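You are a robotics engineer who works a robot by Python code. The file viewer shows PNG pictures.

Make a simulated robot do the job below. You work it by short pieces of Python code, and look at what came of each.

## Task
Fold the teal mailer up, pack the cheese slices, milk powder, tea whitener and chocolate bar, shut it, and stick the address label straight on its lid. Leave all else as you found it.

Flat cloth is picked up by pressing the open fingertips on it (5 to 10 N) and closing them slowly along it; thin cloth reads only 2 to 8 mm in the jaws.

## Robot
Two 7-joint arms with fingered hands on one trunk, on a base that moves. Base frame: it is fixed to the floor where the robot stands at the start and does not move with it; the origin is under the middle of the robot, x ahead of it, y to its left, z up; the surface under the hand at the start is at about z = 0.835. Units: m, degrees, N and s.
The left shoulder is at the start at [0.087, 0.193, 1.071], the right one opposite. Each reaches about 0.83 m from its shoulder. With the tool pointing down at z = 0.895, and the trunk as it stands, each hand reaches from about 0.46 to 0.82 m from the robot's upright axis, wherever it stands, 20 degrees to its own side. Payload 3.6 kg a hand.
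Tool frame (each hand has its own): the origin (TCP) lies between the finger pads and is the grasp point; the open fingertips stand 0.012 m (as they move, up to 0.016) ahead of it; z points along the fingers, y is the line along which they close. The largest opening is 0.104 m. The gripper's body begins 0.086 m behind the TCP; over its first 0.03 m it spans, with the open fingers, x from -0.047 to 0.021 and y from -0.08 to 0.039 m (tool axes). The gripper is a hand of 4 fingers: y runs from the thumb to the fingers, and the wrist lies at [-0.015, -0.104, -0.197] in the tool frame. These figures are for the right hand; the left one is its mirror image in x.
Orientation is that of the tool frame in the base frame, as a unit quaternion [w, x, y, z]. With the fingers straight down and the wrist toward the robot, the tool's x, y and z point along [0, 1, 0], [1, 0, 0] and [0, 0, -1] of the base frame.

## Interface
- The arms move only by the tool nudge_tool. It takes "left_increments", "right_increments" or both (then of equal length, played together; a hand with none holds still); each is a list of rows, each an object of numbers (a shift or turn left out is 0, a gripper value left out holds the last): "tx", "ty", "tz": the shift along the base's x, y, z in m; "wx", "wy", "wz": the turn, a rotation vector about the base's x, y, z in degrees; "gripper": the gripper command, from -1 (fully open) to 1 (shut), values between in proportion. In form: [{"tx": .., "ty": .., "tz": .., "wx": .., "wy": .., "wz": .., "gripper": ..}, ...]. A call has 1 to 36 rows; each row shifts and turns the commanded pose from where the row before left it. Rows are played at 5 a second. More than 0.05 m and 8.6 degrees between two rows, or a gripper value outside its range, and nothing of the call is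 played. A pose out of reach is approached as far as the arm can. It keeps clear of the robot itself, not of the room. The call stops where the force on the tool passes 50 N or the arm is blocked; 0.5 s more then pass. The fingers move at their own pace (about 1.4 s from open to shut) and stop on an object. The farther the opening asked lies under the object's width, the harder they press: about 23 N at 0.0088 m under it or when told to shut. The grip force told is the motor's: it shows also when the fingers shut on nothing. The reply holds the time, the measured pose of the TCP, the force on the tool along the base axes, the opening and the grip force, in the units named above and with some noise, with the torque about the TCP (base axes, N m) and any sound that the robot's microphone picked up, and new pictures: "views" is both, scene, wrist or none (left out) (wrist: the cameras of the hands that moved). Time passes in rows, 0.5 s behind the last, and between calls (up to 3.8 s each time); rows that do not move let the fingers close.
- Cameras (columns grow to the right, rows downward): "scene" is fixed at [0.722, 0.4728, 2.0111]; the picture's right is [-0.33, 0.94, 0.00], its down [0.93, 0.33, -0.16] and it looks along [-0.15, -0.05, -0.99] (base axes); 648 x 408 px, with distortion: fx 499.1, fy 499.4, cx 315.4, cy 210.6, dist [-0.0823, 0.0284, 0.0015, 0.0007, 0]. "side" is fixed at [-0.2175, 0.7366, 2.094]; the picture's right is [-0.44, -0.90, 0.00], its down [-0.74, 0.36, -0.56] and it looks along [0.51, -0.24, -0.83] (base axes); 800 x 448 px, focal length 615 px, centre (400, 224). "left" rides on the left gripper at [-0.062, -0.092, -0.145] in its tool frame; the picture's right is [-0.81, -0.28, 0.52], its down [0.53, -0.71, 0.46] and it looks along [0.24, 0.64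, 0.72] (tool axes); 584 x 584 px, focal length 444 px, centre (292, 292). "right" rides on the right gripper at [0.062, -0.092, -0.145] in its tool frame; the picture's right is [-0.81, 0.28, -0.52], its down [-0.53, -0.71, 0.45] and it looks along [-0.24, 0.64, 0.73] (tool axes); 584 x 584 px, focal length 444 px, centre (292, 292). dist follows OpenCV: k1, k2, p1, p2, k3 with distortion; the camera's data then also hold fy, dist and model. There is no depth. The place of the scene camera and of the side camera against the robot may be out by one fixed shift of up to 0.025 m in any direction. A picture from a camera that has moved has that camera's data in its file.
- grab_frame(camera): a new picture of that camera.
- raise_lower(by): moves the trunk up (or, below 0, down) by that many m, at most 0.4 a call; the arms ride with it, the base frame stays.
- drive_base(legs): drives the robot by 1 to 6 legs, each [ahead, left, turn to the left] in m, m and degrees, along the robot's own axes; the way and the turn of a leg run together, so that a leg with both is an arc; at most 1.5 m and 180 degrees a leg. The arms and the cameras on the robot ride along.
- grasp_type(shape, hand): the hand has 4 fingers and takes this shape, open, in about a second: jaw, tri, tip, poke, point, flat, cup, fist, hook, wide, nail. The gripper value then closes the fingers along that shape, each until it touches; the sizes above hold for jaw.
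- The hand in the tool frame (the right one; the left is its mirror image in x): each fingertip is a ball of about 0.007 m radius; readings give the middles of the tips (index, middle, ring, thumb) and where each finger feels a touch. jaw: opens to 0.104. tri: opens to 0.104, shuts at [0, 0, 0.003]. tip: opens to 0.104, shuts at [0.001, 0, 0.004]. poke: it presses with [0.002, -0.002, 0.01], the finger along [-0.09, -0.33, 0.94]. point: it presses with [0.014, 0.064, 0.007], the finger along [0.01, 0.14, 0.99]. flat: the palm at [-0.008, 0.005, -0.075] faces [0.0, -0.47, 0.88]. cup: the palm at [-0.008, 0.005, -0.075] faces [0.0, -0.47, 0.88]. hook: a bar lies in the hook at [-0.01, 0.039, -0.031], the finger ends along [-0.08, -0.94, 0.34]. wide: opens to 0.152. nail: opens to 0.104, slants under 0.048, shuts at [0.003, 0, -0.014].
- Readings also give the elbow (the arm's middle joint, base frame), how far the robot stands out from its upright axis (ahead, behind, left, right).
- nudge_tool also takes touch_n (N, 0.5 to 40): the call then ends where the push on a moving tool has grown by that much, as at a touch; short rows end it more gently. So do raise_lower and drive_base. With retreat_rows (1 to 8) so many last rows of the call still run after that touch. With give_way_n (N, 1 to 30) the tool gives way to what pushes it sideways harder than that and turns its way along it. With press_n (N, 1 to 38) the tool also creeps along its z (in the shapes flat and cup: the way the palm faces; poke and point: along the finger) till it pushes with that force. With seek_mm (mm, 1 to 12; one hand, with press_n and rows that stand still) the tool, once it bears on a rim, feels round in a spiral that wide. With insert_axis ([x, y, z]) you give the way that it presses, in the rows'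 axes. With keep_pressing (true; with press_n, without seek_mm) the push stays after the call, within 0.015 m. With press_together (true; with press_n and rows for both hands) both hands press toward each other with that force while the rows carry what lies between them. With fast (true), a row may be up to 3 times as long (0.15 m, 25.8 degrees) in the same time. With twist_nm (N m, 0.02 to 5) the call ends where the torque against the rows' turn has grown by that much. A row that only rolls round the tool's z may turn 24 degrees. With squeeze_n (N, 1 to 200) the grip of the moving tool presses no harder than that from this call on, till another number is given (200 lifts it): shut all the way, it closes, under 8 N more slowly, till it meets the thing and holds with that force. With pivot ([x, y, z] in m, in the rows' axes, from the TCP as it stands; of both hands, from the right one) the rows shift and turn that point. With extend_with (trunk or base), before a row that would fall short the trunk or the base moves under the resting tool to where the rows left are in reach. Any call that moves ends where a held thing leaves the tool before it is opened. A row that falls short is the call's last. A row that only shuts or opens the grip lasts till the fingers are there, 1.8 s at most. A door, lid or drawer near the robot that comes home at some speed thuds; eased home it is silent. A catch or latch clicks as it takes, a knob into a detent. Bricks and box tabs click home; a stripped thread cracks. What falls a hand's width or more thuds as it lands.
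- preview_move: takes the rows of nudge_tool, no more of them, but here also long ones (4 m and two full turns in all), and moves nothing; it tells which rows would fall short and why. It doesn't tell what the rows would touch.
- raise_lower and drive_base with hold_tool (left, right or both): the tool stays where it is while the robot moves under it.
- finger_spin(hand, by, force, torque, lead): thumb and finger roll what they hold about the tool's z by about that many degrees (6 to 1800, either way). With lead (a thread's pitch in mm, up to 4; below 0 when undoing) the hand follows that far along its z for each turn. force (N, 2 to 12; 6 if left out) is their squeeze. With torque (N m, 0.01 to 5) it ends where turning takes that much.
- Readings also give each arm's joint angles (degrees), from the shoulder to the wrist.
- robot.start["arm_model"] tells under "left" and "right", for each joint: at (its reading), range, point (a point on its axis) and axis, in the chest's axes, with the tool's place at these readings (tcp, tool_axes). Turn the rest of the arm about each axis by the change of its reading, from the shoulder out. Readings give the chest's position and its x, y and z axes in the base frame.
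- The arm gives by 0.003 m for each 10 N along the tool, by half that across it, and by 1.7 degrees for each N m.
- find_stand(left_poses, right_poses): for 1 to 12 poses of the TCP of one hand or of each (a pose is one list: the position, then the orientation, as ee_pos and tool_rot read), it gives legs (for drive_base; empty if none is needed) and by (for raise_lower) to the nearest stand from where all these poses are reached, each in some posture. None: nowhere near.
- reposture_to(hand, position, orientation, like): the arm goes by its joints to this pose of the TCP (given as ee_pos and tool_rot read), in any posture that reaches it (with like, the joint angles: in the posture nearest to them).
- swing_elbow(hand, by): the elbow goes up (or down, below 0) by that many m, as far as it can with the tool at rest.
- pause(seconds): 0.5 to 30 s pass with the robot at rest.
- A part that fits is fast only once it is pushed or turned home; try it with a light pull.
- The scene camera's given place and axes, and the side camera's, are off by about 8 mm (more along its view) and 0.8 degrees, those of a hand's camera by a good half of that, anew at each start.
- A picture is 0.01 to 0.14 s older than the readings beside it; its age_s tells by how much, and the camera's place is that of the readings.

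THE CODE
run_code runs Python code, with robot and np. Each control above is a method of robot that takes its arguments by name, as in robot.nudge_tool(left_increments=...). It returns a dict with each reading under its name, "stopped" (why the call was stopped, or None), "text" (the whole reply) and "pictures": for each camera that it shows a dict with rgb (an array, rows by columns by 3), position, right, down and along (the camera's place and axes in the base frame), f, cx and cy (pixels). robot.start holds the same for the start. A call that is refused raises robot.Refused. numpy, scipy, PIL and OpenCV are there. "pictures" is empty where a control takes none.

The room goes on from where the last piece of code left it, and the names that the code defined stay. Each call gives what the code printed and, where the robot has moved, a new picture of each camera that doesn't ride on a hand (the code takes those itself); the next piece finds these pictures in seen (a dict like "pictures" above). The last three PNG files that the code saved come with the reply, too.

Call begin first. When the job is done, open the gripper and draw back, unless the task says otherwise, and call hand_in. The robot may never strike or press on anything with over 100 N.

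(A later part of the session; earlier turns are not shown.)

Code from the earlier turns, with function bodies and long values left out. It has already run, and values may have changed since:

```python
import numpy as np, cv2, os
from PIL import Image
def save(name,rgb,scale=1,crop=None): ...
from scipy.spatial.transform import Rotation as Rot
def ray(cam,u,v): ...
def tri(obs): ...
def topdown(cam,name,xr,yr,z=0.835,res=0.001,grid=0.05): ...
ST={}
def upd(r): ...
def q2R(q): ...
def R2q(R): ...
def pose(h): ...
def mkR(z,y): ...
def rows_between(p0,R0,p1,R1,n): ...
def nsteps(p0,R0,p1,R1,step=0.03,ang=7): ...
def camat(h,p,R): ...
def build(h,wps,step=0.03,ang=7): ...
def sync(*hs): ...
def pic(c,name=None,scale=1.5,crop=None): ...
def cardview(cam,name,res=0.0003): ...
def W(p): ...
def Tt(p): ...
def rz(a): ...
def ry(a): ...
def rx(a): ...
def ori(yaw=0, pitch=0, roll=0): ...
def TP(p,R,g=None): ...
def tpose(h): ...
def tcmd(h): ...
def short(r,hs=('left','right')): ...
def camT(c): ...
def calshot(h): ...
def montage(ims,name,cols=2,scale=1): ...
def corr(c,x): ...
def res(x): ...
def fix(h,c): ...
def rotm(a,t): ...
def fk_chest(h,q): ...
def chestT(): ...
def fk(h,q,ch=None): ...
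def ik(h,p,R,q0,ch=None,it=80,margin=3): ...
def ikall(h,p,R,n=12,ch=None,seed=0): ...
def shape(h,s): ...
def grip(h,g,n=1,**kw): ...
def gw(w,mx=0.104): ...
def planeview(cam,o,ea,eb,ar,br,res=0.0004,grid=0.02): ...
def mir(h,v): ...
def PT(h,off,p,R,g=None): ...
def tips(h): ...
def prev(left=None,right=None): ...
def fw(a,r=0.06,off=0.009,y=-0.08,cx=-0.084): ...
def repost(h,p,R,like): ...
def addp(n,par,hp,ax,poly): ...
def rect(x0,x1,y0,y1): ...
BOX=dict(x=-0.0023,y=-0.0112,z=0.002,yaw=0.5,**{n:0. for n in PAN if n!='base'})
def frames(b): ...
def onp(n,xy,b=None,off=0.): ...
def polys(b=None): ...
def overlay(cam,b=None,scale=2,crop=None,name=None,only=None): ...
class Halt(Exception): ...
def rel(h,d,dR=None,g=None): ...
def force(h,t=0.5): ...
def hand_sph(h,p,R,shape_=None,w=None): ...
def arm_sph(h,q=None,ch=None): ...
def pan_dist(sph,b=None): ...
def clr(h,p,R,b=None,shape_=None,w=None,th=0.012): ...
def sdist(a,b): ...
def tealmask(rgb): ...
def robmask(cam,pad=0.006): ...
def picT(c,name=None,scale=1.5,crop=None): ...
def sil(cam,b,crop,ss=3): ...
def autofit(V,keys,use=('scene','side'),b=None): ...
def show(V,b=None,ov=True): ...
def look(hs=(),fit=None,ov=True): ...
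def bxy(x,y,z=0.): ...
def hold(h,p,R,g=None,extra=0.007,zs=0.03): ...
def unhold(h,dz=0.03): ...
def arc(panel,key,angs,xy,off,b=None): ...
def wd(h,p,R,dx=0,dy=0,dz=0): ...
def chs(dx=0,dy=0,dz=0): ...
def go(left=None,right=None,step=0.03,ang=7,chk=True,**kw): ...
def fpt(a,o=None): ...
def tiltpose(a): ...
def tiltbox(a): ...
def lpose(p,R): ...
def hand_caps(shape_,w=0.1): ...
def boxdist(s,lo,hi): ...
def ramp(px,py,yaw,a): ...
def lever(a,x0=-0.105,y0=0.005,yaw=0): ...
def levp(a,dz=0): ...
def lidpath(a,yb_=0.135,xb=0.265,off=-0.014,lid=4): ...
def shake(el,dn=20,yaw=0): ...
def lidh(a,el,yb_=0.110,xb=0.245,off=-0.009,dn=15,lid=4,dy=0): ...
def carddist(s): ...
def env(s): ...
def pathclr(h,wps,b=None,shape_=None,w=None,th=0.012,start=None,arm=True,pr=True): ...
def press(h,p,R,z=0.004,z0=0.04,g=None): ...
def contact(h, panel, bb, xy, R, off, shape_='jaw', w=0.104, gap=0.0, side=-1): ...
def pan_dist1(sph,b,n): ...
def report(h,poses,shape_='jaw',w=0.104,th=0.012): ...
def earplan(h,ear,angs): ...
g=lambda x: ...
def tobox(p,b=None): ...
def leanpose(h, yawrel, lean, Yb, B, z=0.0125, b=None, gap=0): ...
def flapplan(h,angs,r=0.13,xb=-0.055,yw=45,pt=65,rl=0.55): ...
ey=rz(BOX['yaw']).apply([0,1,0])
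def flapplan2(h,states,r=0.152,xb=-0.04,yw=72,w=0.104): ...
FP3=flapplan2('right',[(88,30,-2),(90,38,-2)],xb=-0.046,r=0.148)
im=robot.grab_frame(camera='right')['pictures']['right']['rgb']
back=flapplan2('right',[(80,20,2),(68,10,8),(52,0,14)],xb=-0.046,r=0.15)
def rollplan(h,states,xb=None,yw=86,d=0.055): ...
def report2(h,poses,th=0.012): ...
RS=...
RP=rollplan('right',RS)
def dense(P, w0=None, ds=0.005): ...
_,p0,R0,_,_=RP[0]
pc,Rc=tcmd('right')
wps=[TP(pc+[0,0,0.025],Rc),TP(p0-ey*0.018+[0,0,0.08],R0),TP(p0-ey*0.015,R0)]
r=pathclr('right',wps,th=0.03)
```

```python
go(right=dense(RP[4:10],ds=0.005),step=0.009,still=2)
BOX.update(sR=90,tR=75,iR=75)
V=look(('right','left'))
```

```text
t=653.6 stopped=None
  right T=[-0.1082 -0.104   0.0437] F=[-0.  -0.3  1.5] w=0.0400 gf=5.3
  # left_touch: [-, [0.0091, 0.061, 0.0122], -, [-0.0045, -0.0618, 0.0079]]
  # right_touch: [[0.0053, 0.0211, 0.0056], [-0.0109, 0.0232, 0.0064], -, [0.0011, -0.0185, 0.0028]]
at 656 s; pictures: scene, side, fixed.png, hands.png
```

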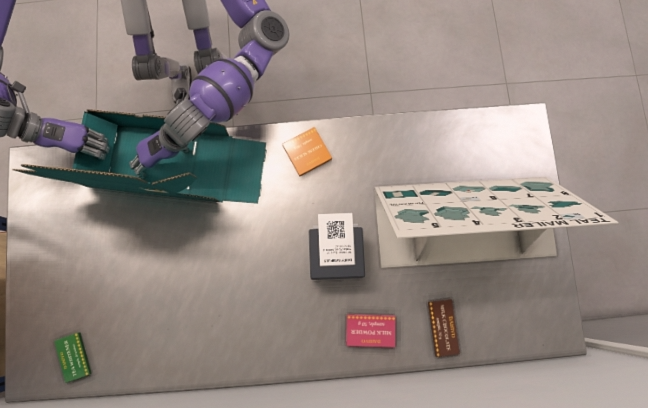

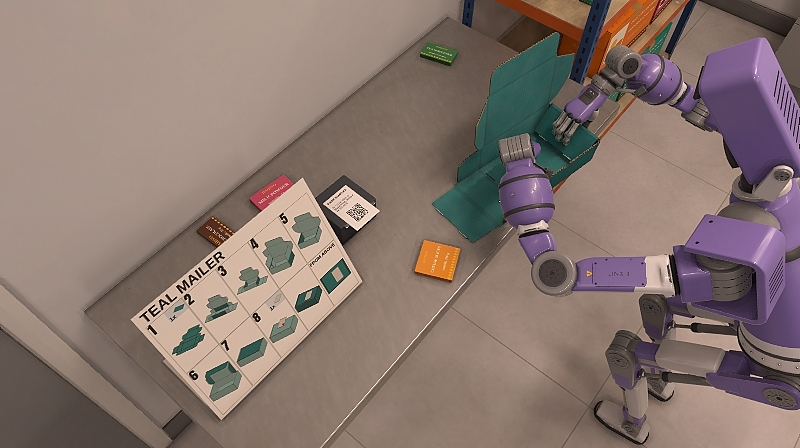

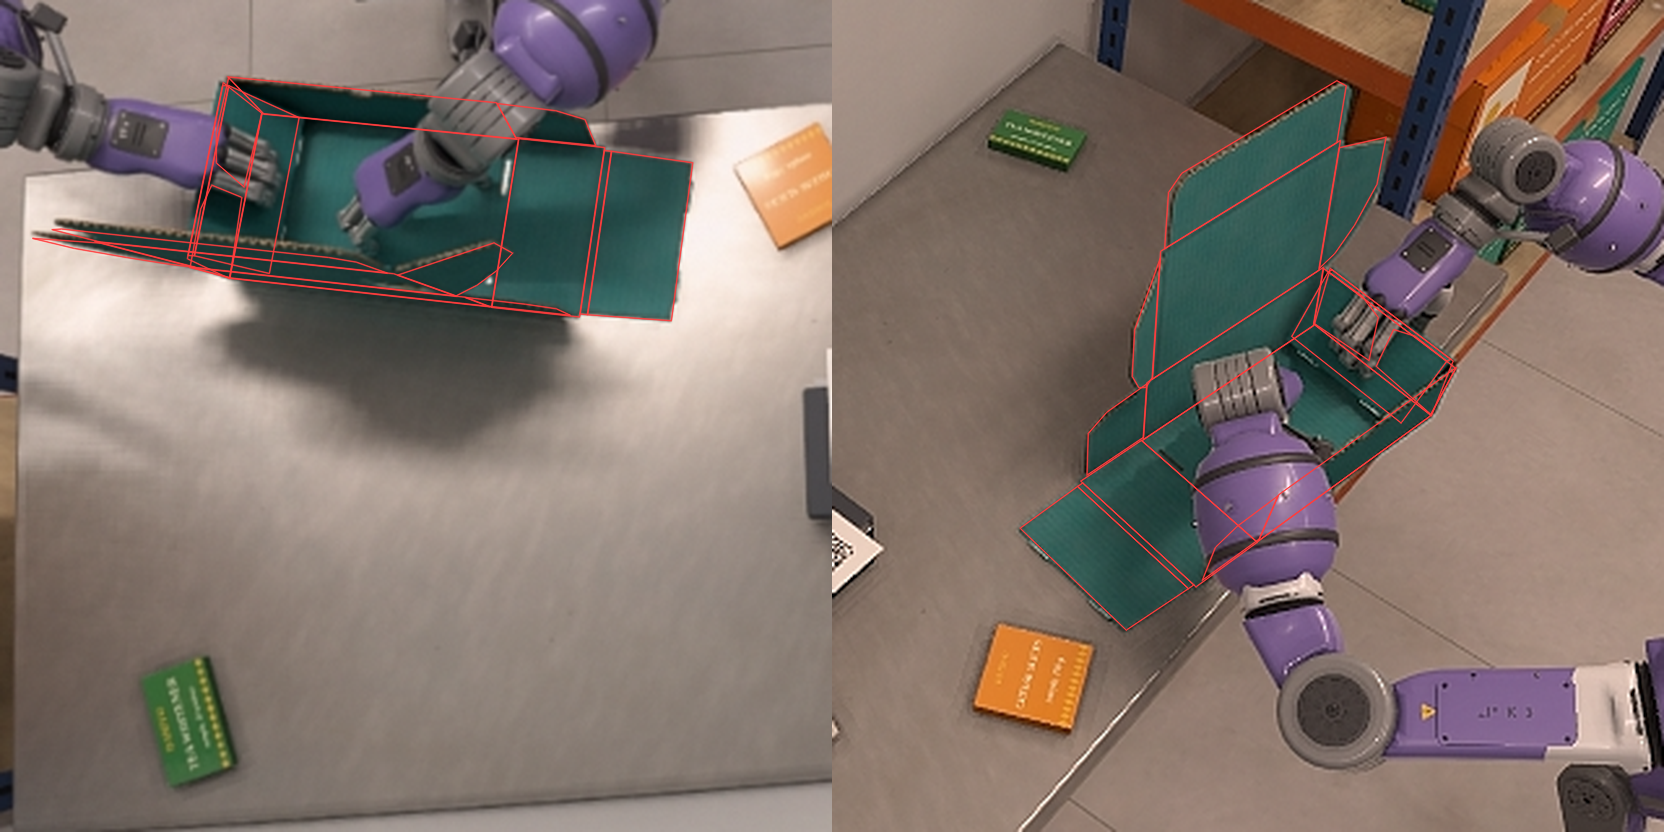

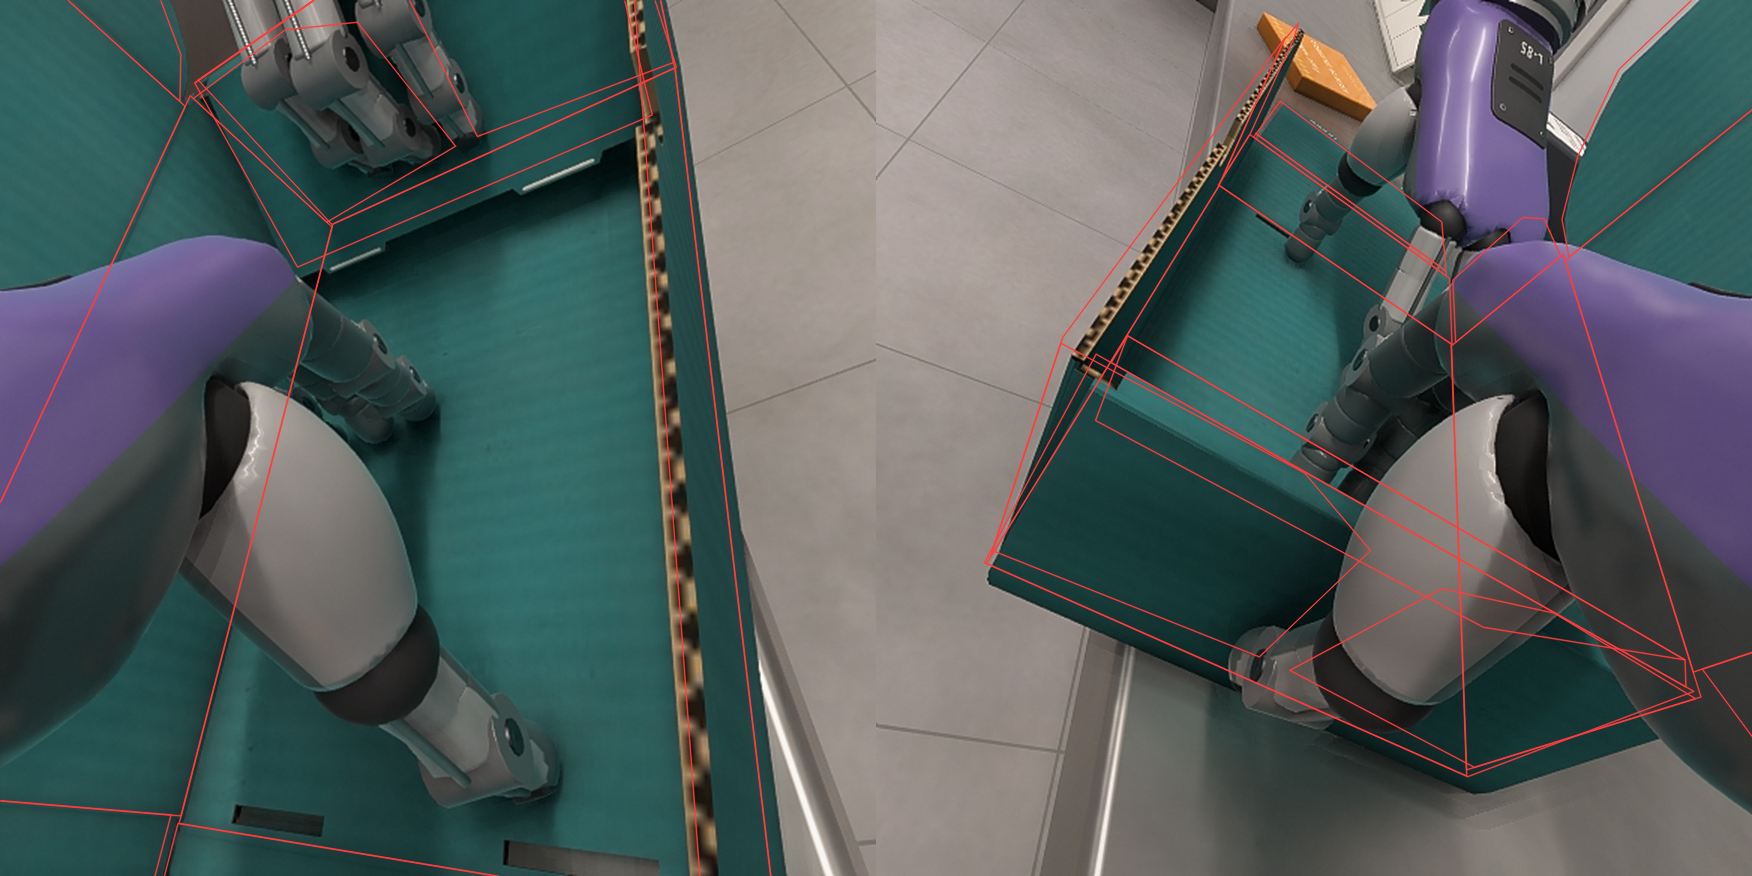

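```python
r=go(right=dense(RP[9:],ds=0.004),step=0.009,still=3)
BOX.update(sR=90,tR=90,iR=90)
print(r['text'][:300])
V=look(('right','left'))
```

```text
  !! right off by [0.001  0.0036 0.0027], 0.5 deg
t=660.6 stopped=None
  right T=[-0.1093 -0.1132  0.0367] F=[1.1 5.5 5.9] w=0.0267 gf=19.7
  # left_touch: [-, [0.0086, 0.062, 0.0106], -, [-0.005, -0.0621, 0.0082]]
  # right_touch: [[0.0058, 0.0159, 0.0044], [-0.0119, 0.0169, 0.0049], [-0.0277, 0.0173, 0.0006], [0.0011, -0.0093, 0.0015]]
time: 660.6
left_ee_pos: [0.551, 0.0002, 0.8481]
left_tool_rot: [0.01, 0.945, 0.326, 0.005]
left_wrist_force: [0.1, 0.7, 14.8]
left_mean force: [0.01, 0.31, 15.7]
left_wrist_torque: [-0.21, -0.31, -0.06]
left_grip_width: 0.092
left_finger_force: 0.1
left_shape: jaw
left_fingertips: [[-0.0056, 0.0574
at 663 s; pictures: scene, side, fixed.png, hands.png
```

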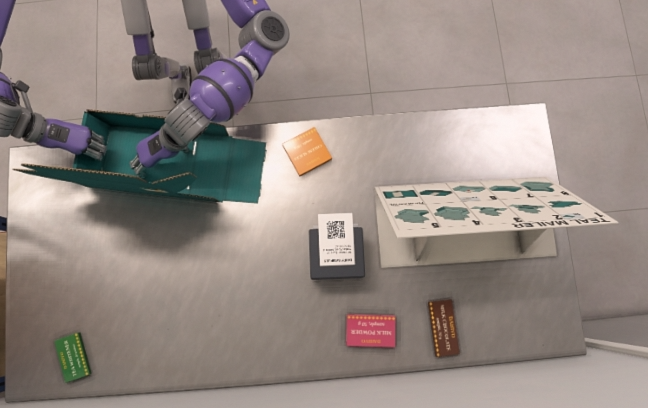

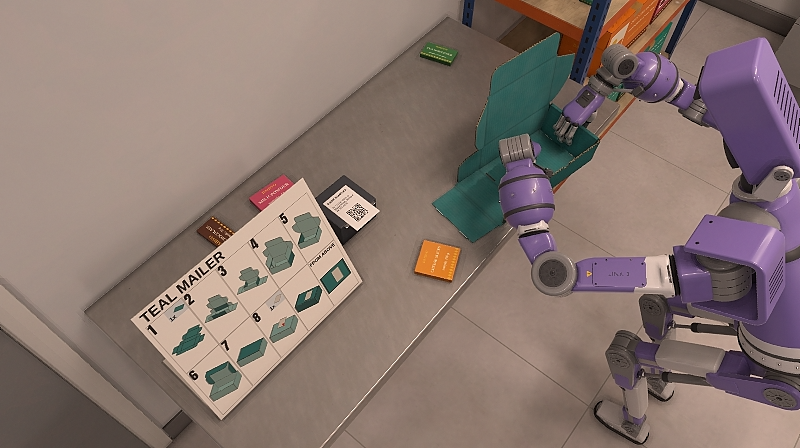

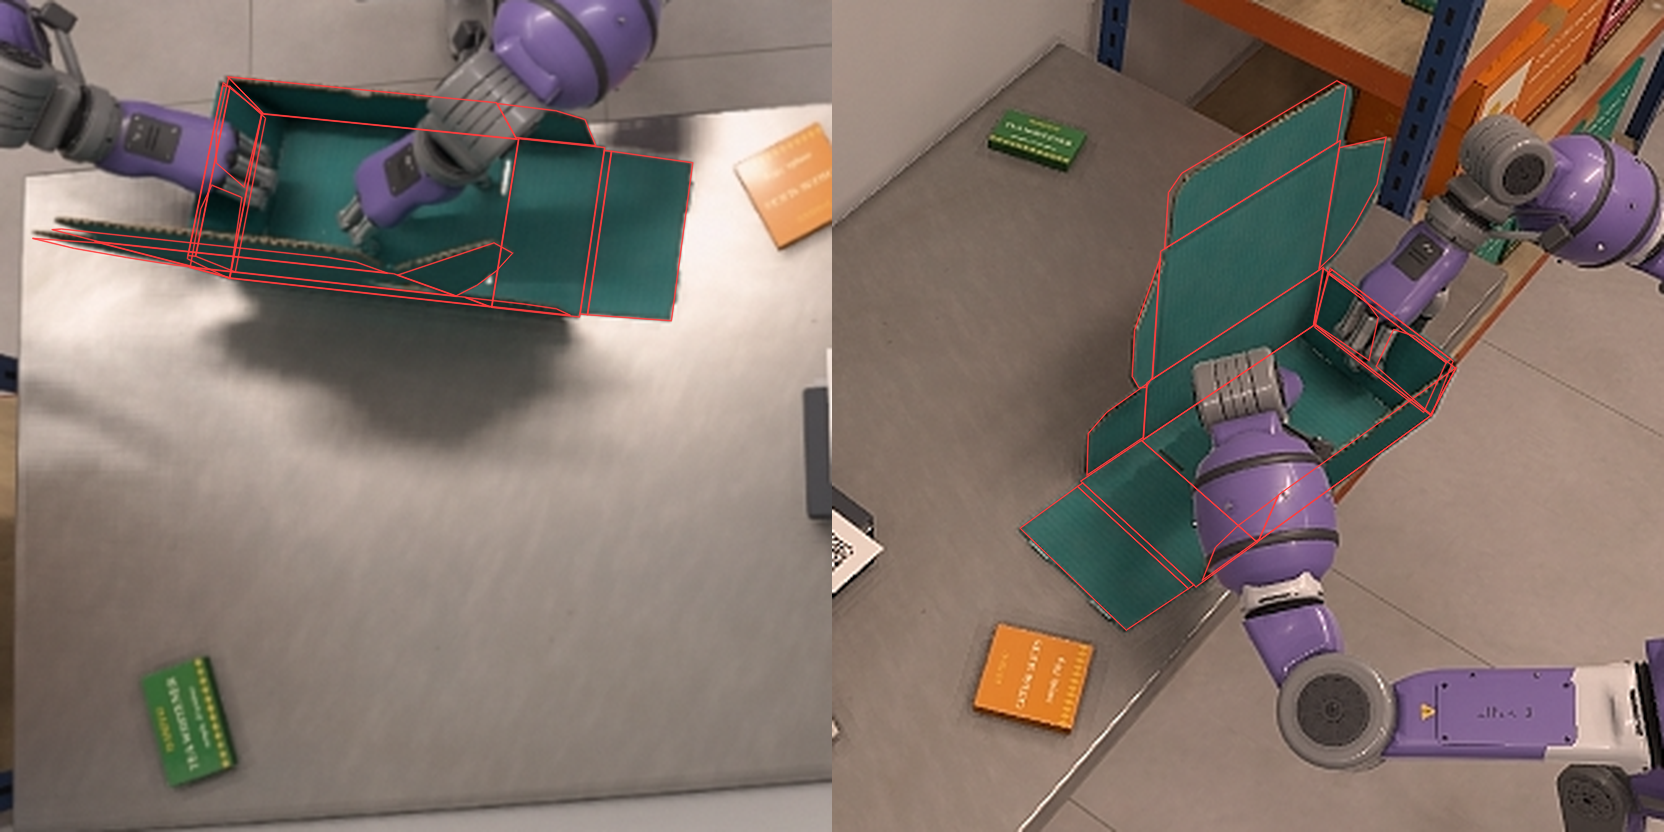

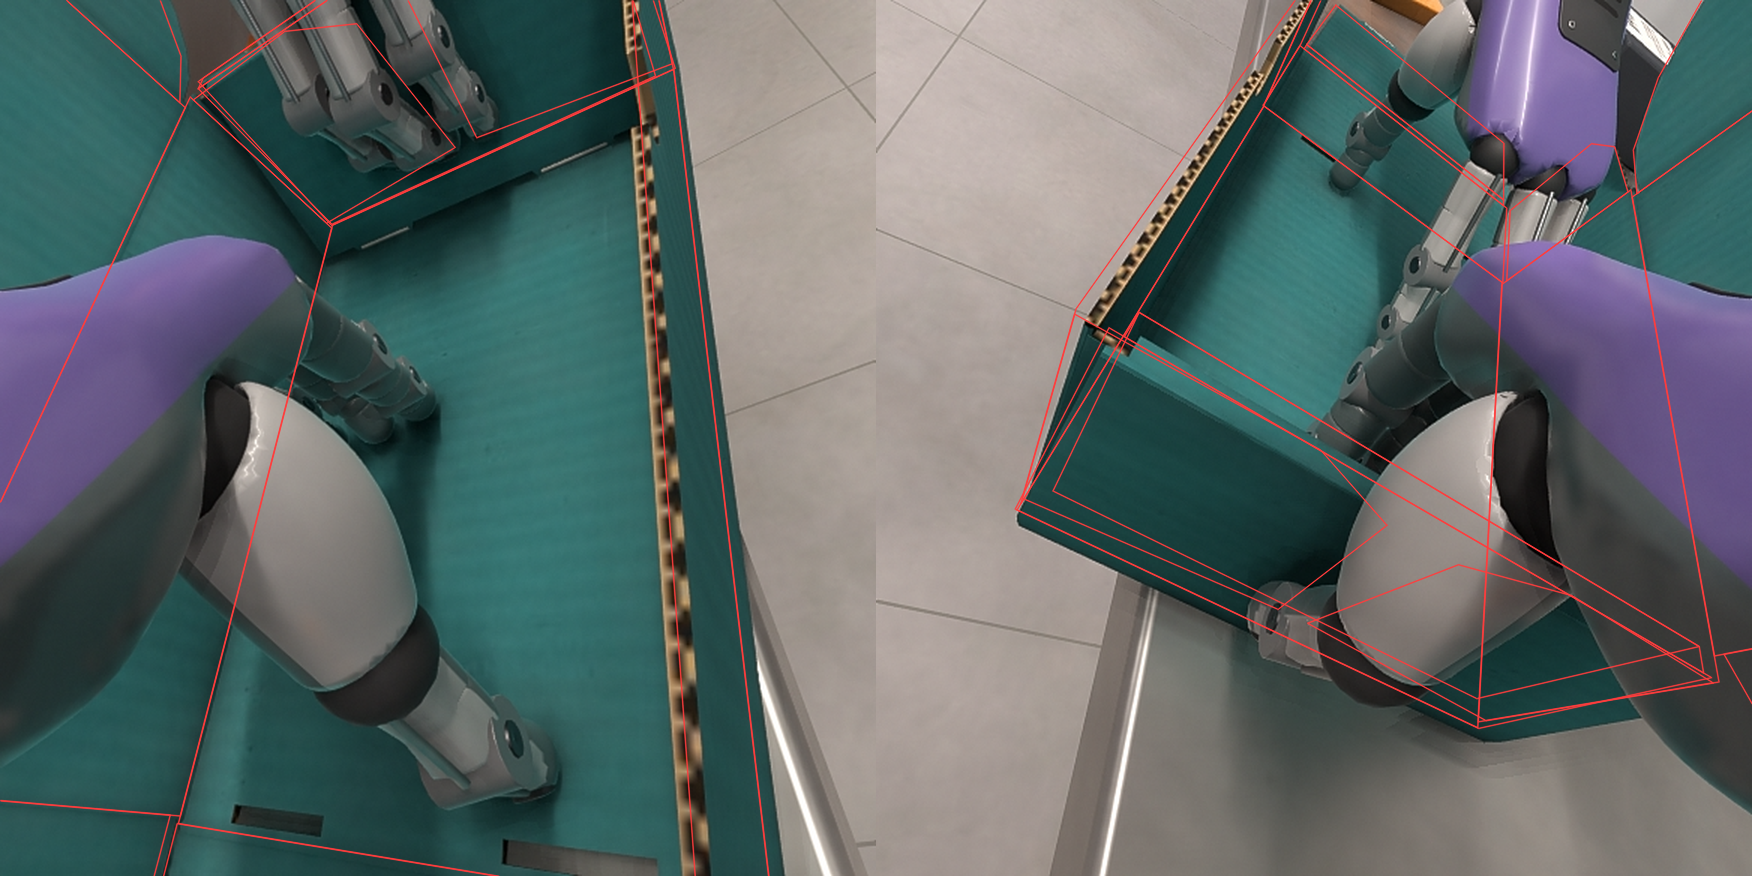

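```python
g=lambda x:(255*np.clip(x/200.,0,1)**0.6).astype(np.uint8)
def zoom(cam,x0,y0,x1,y1,f=5,name='a.png'):
    Image.fromarray(g(cv2.resize(cam['rgb'][y0:y1,x0:x1],None,fx=f,fy=f,interpolation=cv2.INTER_CUBIC))).save(name)
zoom(V['left'],110,40,450,200,4,'a.png');zoom(V['right'],80,180,280,370,5,'b.png')
print(tobox(tips('right')).round(4), ST['right_wrist_torque'])
```

```text
[[-0.019  -0.099   0.0317]
 [-0.0018 -0.0987  0.0317]
 [ 0.016  -0.0999  0.0354]
 [-0.0162 -0.1333  0.0335]] [0.18, 0.0, 0.07]
at 663 s; pictures: a.png, b.png
```

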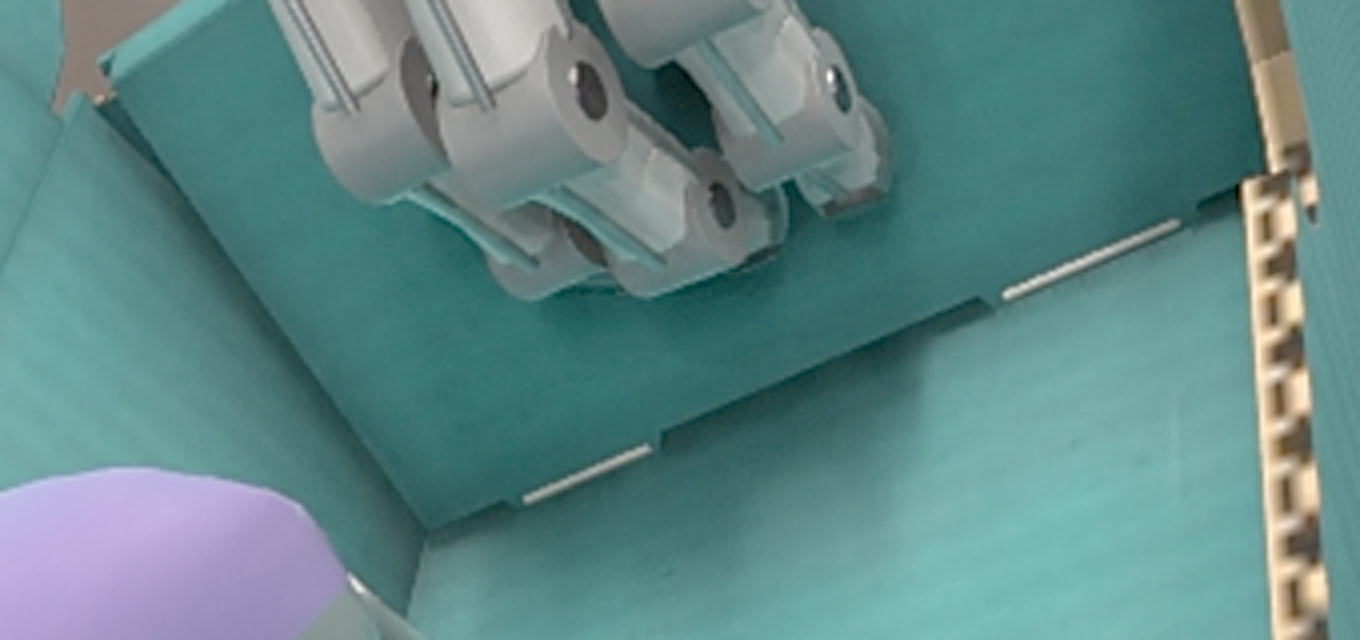

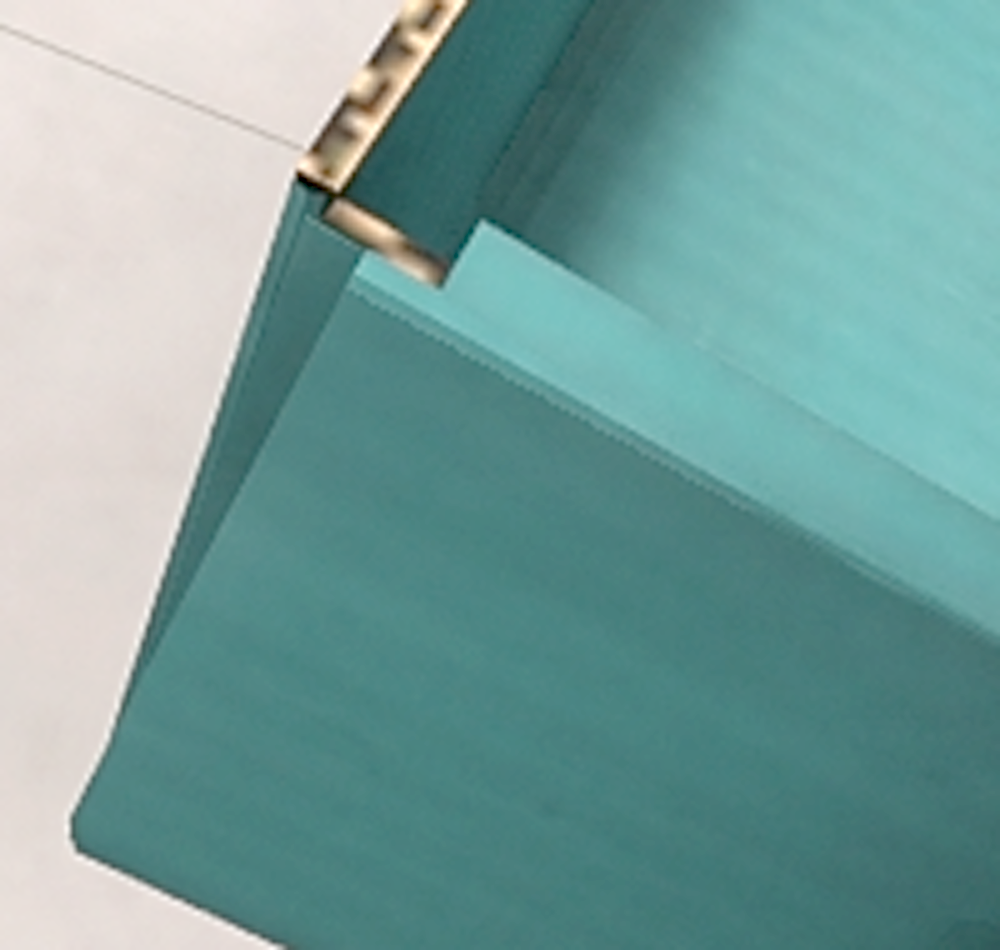

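```python
def hitb(cam,u,v,ax,val):
    R,t=frames(BOX)['base'];o=(cam['position']-t)@R;d=ray(cam,u,v)@R
    return (o+d*(val-o[ax])/d[ax]).round(4)
L=V['left'];Rc_=V['right']
f=lambda x,y:(110+(x+.5)/4-.5,40+(y+.5)/4-.5)
for n,pt in dict(backbottom=(430,527),backtop=(112,78),stripout=(100,65)).items():
    print(n,[hitb(L,*f(*pt),0,x) for x in(0.076,0.079)])
for n,pt in dict(tab1a=(524,503),tab1b=(650,449),tab2a=(1005,298),tab2b=(1178,226),edge_mid=(820,365),floorcorner=(420,545),wallfloor=(408,610)).items():
    print(n,hitb(L,*f(*pt),2,0.0015),hitb(L,*f(*pt),2,0.004))
f2=lambda x,y:(80+(x+.5)/5-.5,180+(y+.5)/5-.5)
for n,pt in dict(strip_in=(484,220),strip_mid=(441,286),wall_top=(350,287),wall_top2=(366,253),wall_bot=(72,830),Ftop=(298,173)).items():
    print(n,[hitb(Rc_,*f2(*pt),0,x) for x in(-0.077,-0.080,-0.083)])
```

```text
backbottom [array([ 0.076 , -0.1   ,  0.0032]), array([ 0.079 , -0.1035,  0.0007])]
backtop [array([ 0.076 , -0.12  ,  0.0811]), array([ 0.079 , -0.1239,  0.0799])]
stripout [array([ 0.076 , -0.12  ,  0.0833]), array([ 0.079 , -0.1239,  0.0822])]
tab1a [ 0.0563 -0.0983  0.0015] [ 0.0536 -0.0947  0.004 ]
tab1b [ 0.0306 -0.0985  0.0015] [ 0.0284 -0.095   0.004 ]
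tab2a [-0.031  -0.0988  0.0015] [-0.0322 -0.0953  0.004 ]
tab2b [-0.0564 -0.0986  0.0015] [-0.0572 -0.0951  0.004 ]
edge_mid [-0.0004 -0.1013  0.0015] [-0.0021 -0.0978  0.004 ]
floorcorner [ 0.0794 -0.0987  0.0015] [ 0.0764 -0.0952  0.004 ]
wallfloor [ 0.0783 -0.0833  0.0015] [ 0.0752 -0.08    0.004 ]
strip_in [array([-0.077 , -0.8075,  0.8492]), array([-0.08  , -5.1427,  5.7151]), array([-0.083 , -9.4779, 10.581 ])]
strip_mid [array([-0.077 ,  0.0307, -0.1107]), array([-0.08  ,  1.7689, -2.2002]), array([-0.083 ,  3.5071, -4.2897])]
wall_top [array([-0.077 , -0.2013,  0.1678]), array([-0.08  , -0.1445,  0.0967]), array([-0.083 , -0.0876,  0.0255])]
wall_top2 [array([-0.077 , -0.2015,  0.1684]), array([-0.08  , -0.1458,  0.1009]), array([-0.083 , -0.0902,  0.0335])]
wall_bot [array([-0.077 , -0.1998,  0.1569]), array([-0.08  , -0.1323,  0.0067]), array([-0.083 , -0.0647, -0.1436])]
Ftop [array([-0.077 , -0.2055,  0.1734]), array([-0.08  , -0.1792,  0.1425]), array([-0.083 , -0.1529,  0.1116])]
at 663 s; pictures: none, as the robot has not moved
```

```python
def wallpose(h,beta,off,zc=0.033,xb=-0.013,yw=86):
    # pinch on the side wall leaning out by beta; off = TCP distance inside the outer face
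    s=1 if h=='left' else -1;b=np.radians(beta)
    u=np.array([0,s*np.sin(b),np.cos(b)]);n=np.array([0,-s*np.cos(b),np.sin(b)])
    pb=np.array([xb,s*0.129,0])+u*zc+n*(off-0.0015)
    Rb,t=frames(BOX)['base']
    return Rb@pb+t,rz(BOX['yaw'])*rx(-s*beta)*ori(-s*yw,0)
print(tobox(tpose('right')[0]).round(4),tobox(tcmd('right')[0]).round(4))
for b,off in((8,0.010),(16,0.008),(23,0.006)):
    p,R=wallpose('right',b,off)
    go(right=TP(p,R,1),step=0.003,ang=3,still=3,squeeze_n=11)
    print(tobox(tips('right')).round(4).tolist())
V=look(('right','left'),ov=False)
```

```text
[-0.0138 -0.1196  0.0347] [-0.014  -0.1234  0.032 ]
  !! right off by [ 0.0017  0.0033 -0.0001], 0.3 deg
t=666.8 stopped=None
  right T=[-0.108  -0.1155  0.0358] F=[-0.3  7.7  1.5] w=0.0253 gf=11.5
  # left_touch: [-, [0.009, 0.0634, 0.0117], -, [-0.0056, -0.0624, 0.0084]]
  # right_touch: [[0.0061, 0.0151, 0.0046], [-0.0117, 0.0153, 0.0048], [-0.0286, 0.0168, 0.0009], [0.0008, -0.0078, 0.0023]]
[[-0.0167, -0.1011, 0.0331], [0.0007, -0.1008, 0.0329], [0.0176, -0.102, 0.037], [-0.0145, -0.135, 0.0309]]
  !! right off by [ 0.0028  0.0041 -0.0002], 0.2 deg
t=669.1 stopped=None
  right T=[-0.1083 -0.1212  0.0353] F=[ 2.5 11.7  0.2] w=0.0253 gf=11.4
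  # left_touch: [-, [0.0087, 0.0606, 0.0105], -, [-0.0052, -0.061, 0.009]]
  # right_touch: [[0.0063, 0.0157, 0.0036], [-0.0115, 0.0163, 0.0045], [-0.0266, 0.017, 0.0], [0.0005, -0.0057, 0.0031]]
[[-0.0158, -0.1069, 0.0355], [0.0014, -0.1064, 0.0354], [0.0165, -0.1068, 0.0384], [-0.0121, -0.1385, 0.0287]]
  !! right off by [ 0.0017  0.0046 -0.0021], 0.6 deg
t=671.5 stopped=None
  right T=[-0.1105 -0.1265  0.032 ] F=[ 3.2 11.6  0.2] w=0.0252 gf=11.3
  # left_touch: [-, [0.0091, 0.0596, 0.0115], -, [-0.0039, -0.0591, 0.0095]]
  # right_touch: [[0.0044, 0.0157, 0.0025], [-0.0109, 0.0174, 0.003], [-0.0278, 0.0188, -0.0011], [0.0007, -0.0059, 0.0031]]
[[-0.0171, -0.113, 0.0346], [0.0001, -0.1124, 0.0346], [0.0153, -0.113, 0.0376], [-0.0134, -0.1431, 0.024]]
at 674 s; pictures: scene, side, fixed.png, hands.png
```

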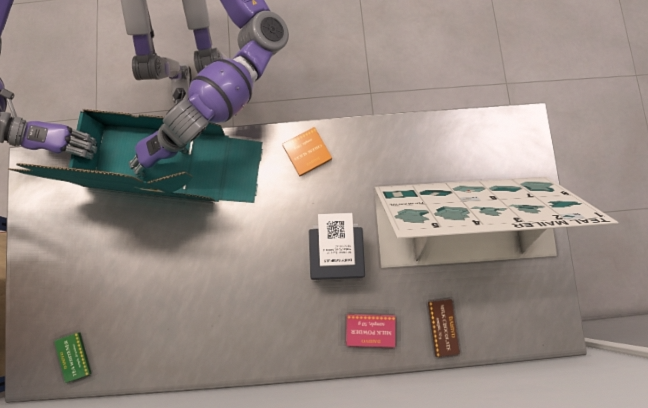

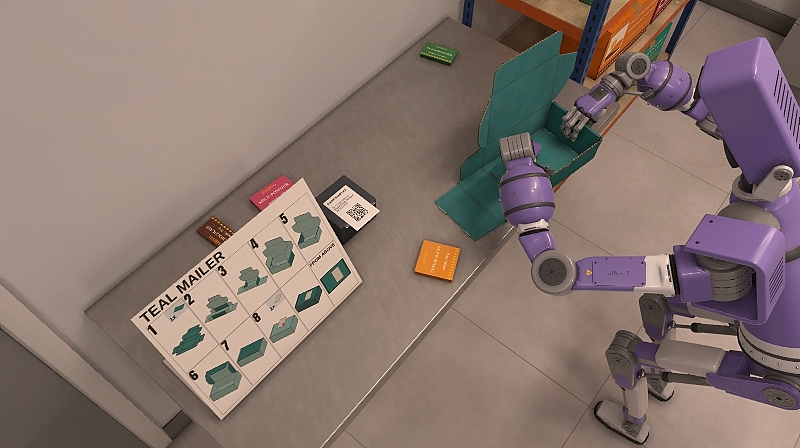

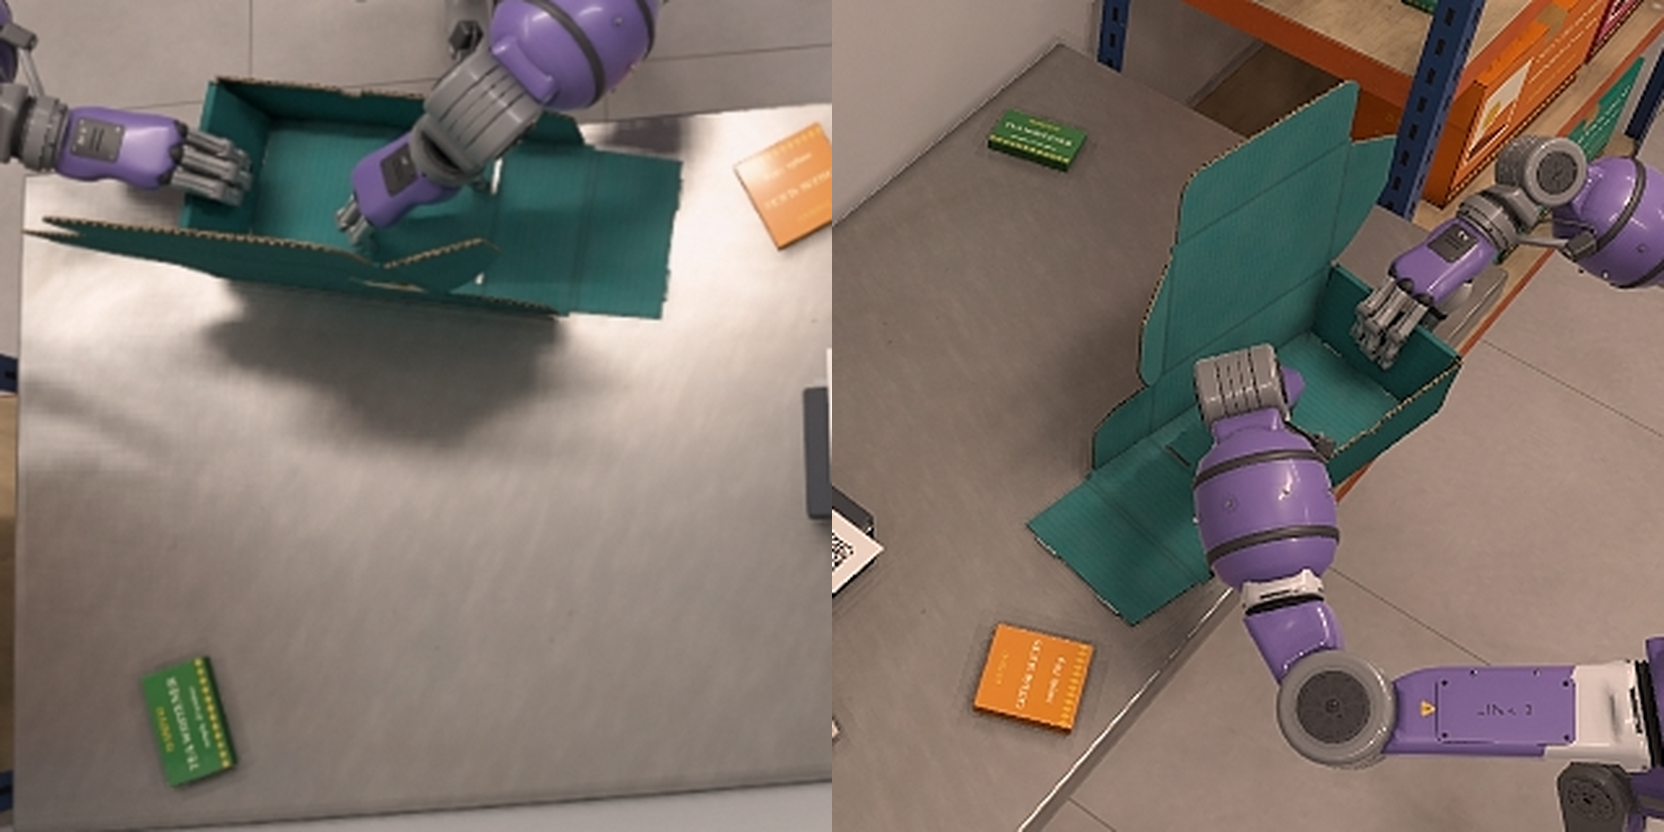

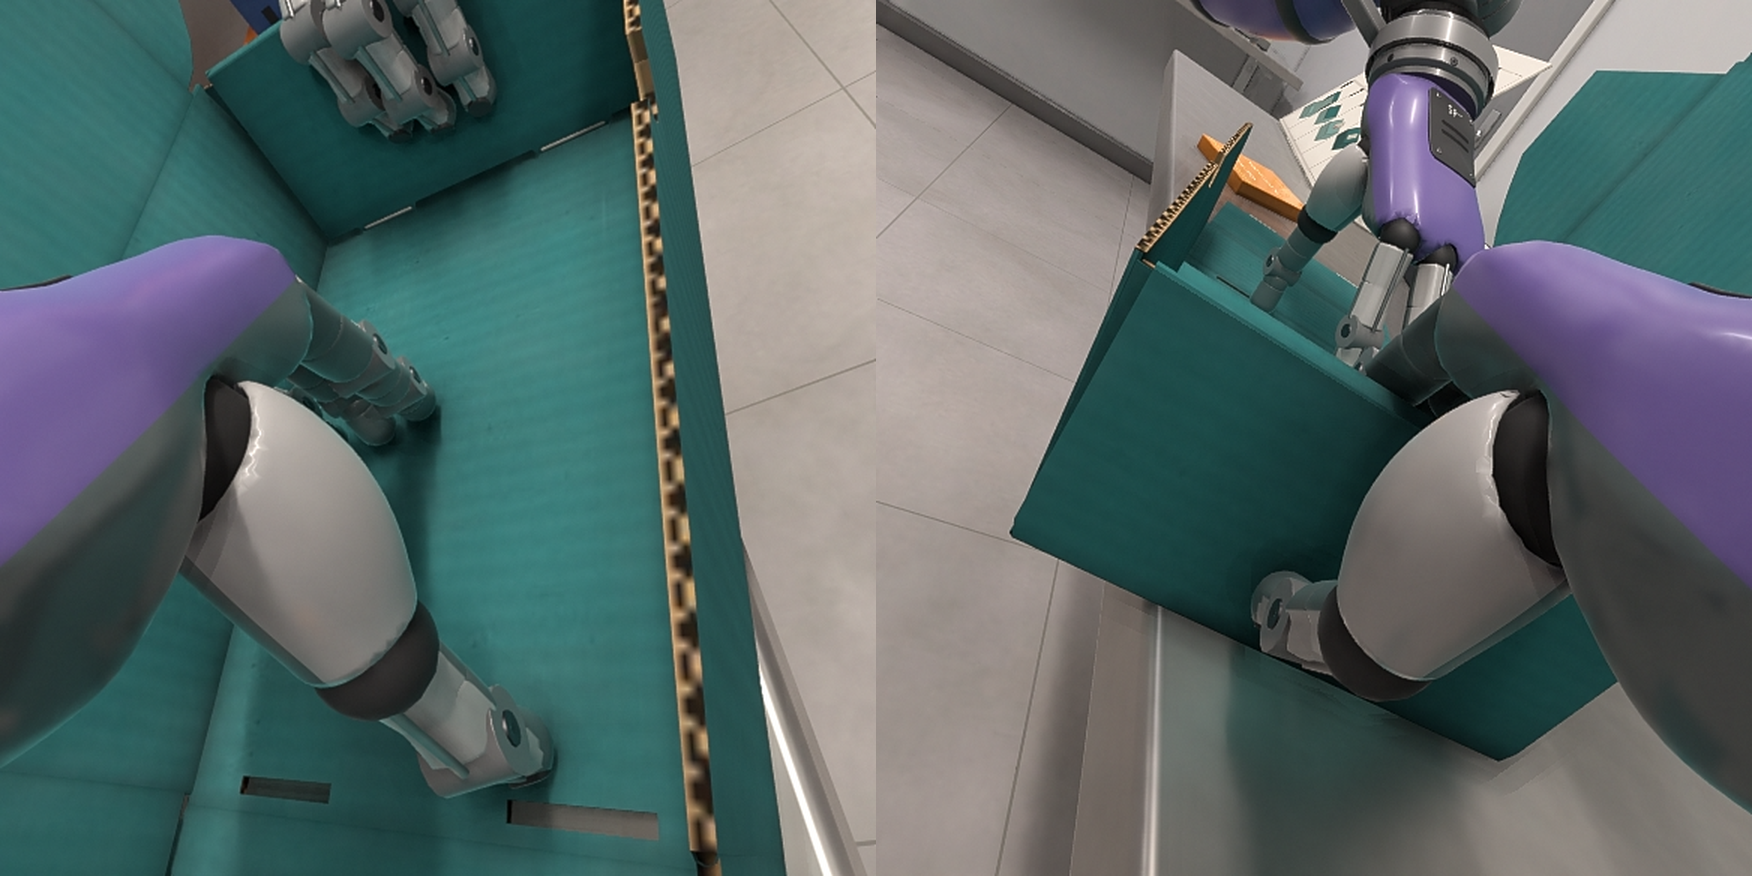

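```python
BOX.update(sR=90,tR=88,iR=78,F=89,B=88)
BOX.update(autofit(V,['x','y','yaw','B','lid']))
zoom(V['left'],110,30,450,190,4,'a.png')
p,R=wallpose('right',0,0.013)
print(tobox(tpose('right')[0]).round(4),tobox(p).round(4))
go(right=TP(p,R),step=0.003,ang=4,still=2)
print(tobox(tips('right')).round(4).tolist(),tobox(tips('left')).round(4).tolist(),force('left'))
V=look(('right','left'),fit=['x','y','yaw','B','lid'])
```

```text
{'x': -0.0722, 'y': -0.0089, 'yaw': -11.4499, 'B': 89.5085, 'lid': -4.7285}
[-0.0142 -0.1229  0.03  ] [-0.013  -0.1175  0.033 ]
t=677.9 stopped=None
  right T=[-0.1079 -0.1221  0.034 ] F=[-3.9  0.3  2.8] w=0.0206 gf=11.0
  # left_touch: [-, [0.009, 0.0617, 0.0121], -, [-0.0048, -0.0602, 0.0096]]
  # right_touch: [[0.0066, 0.0108, 0.0026], [-0.0108, 0.0117, 0.0046], -, [0.0011, -0.0121, 0.003]]
[[-0.0175, -0.1035, 0.0309], [-0.0006, -0.1027, 0.0298], [0.0148, -0.1005, 0.0325], [-0.0147, -0.1349, 0.0294]] [[0.0095, 0.0074, 0.0092], [0.0255, 0.0132, 0.0085], [0.0403, 0.0199, 0.0121], [-0.0324, 0.1114, 0.008]] [ 0.27599586 -1.75066453 15.66      ]
{'x': -0.0718, 'y': -0.0098, 'yaw': -11.2839, 'B': 89.4665, 'lid': -4.6073}
at 681 s; pictures: scene, side, a.png, fixed.png, hands.png
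```

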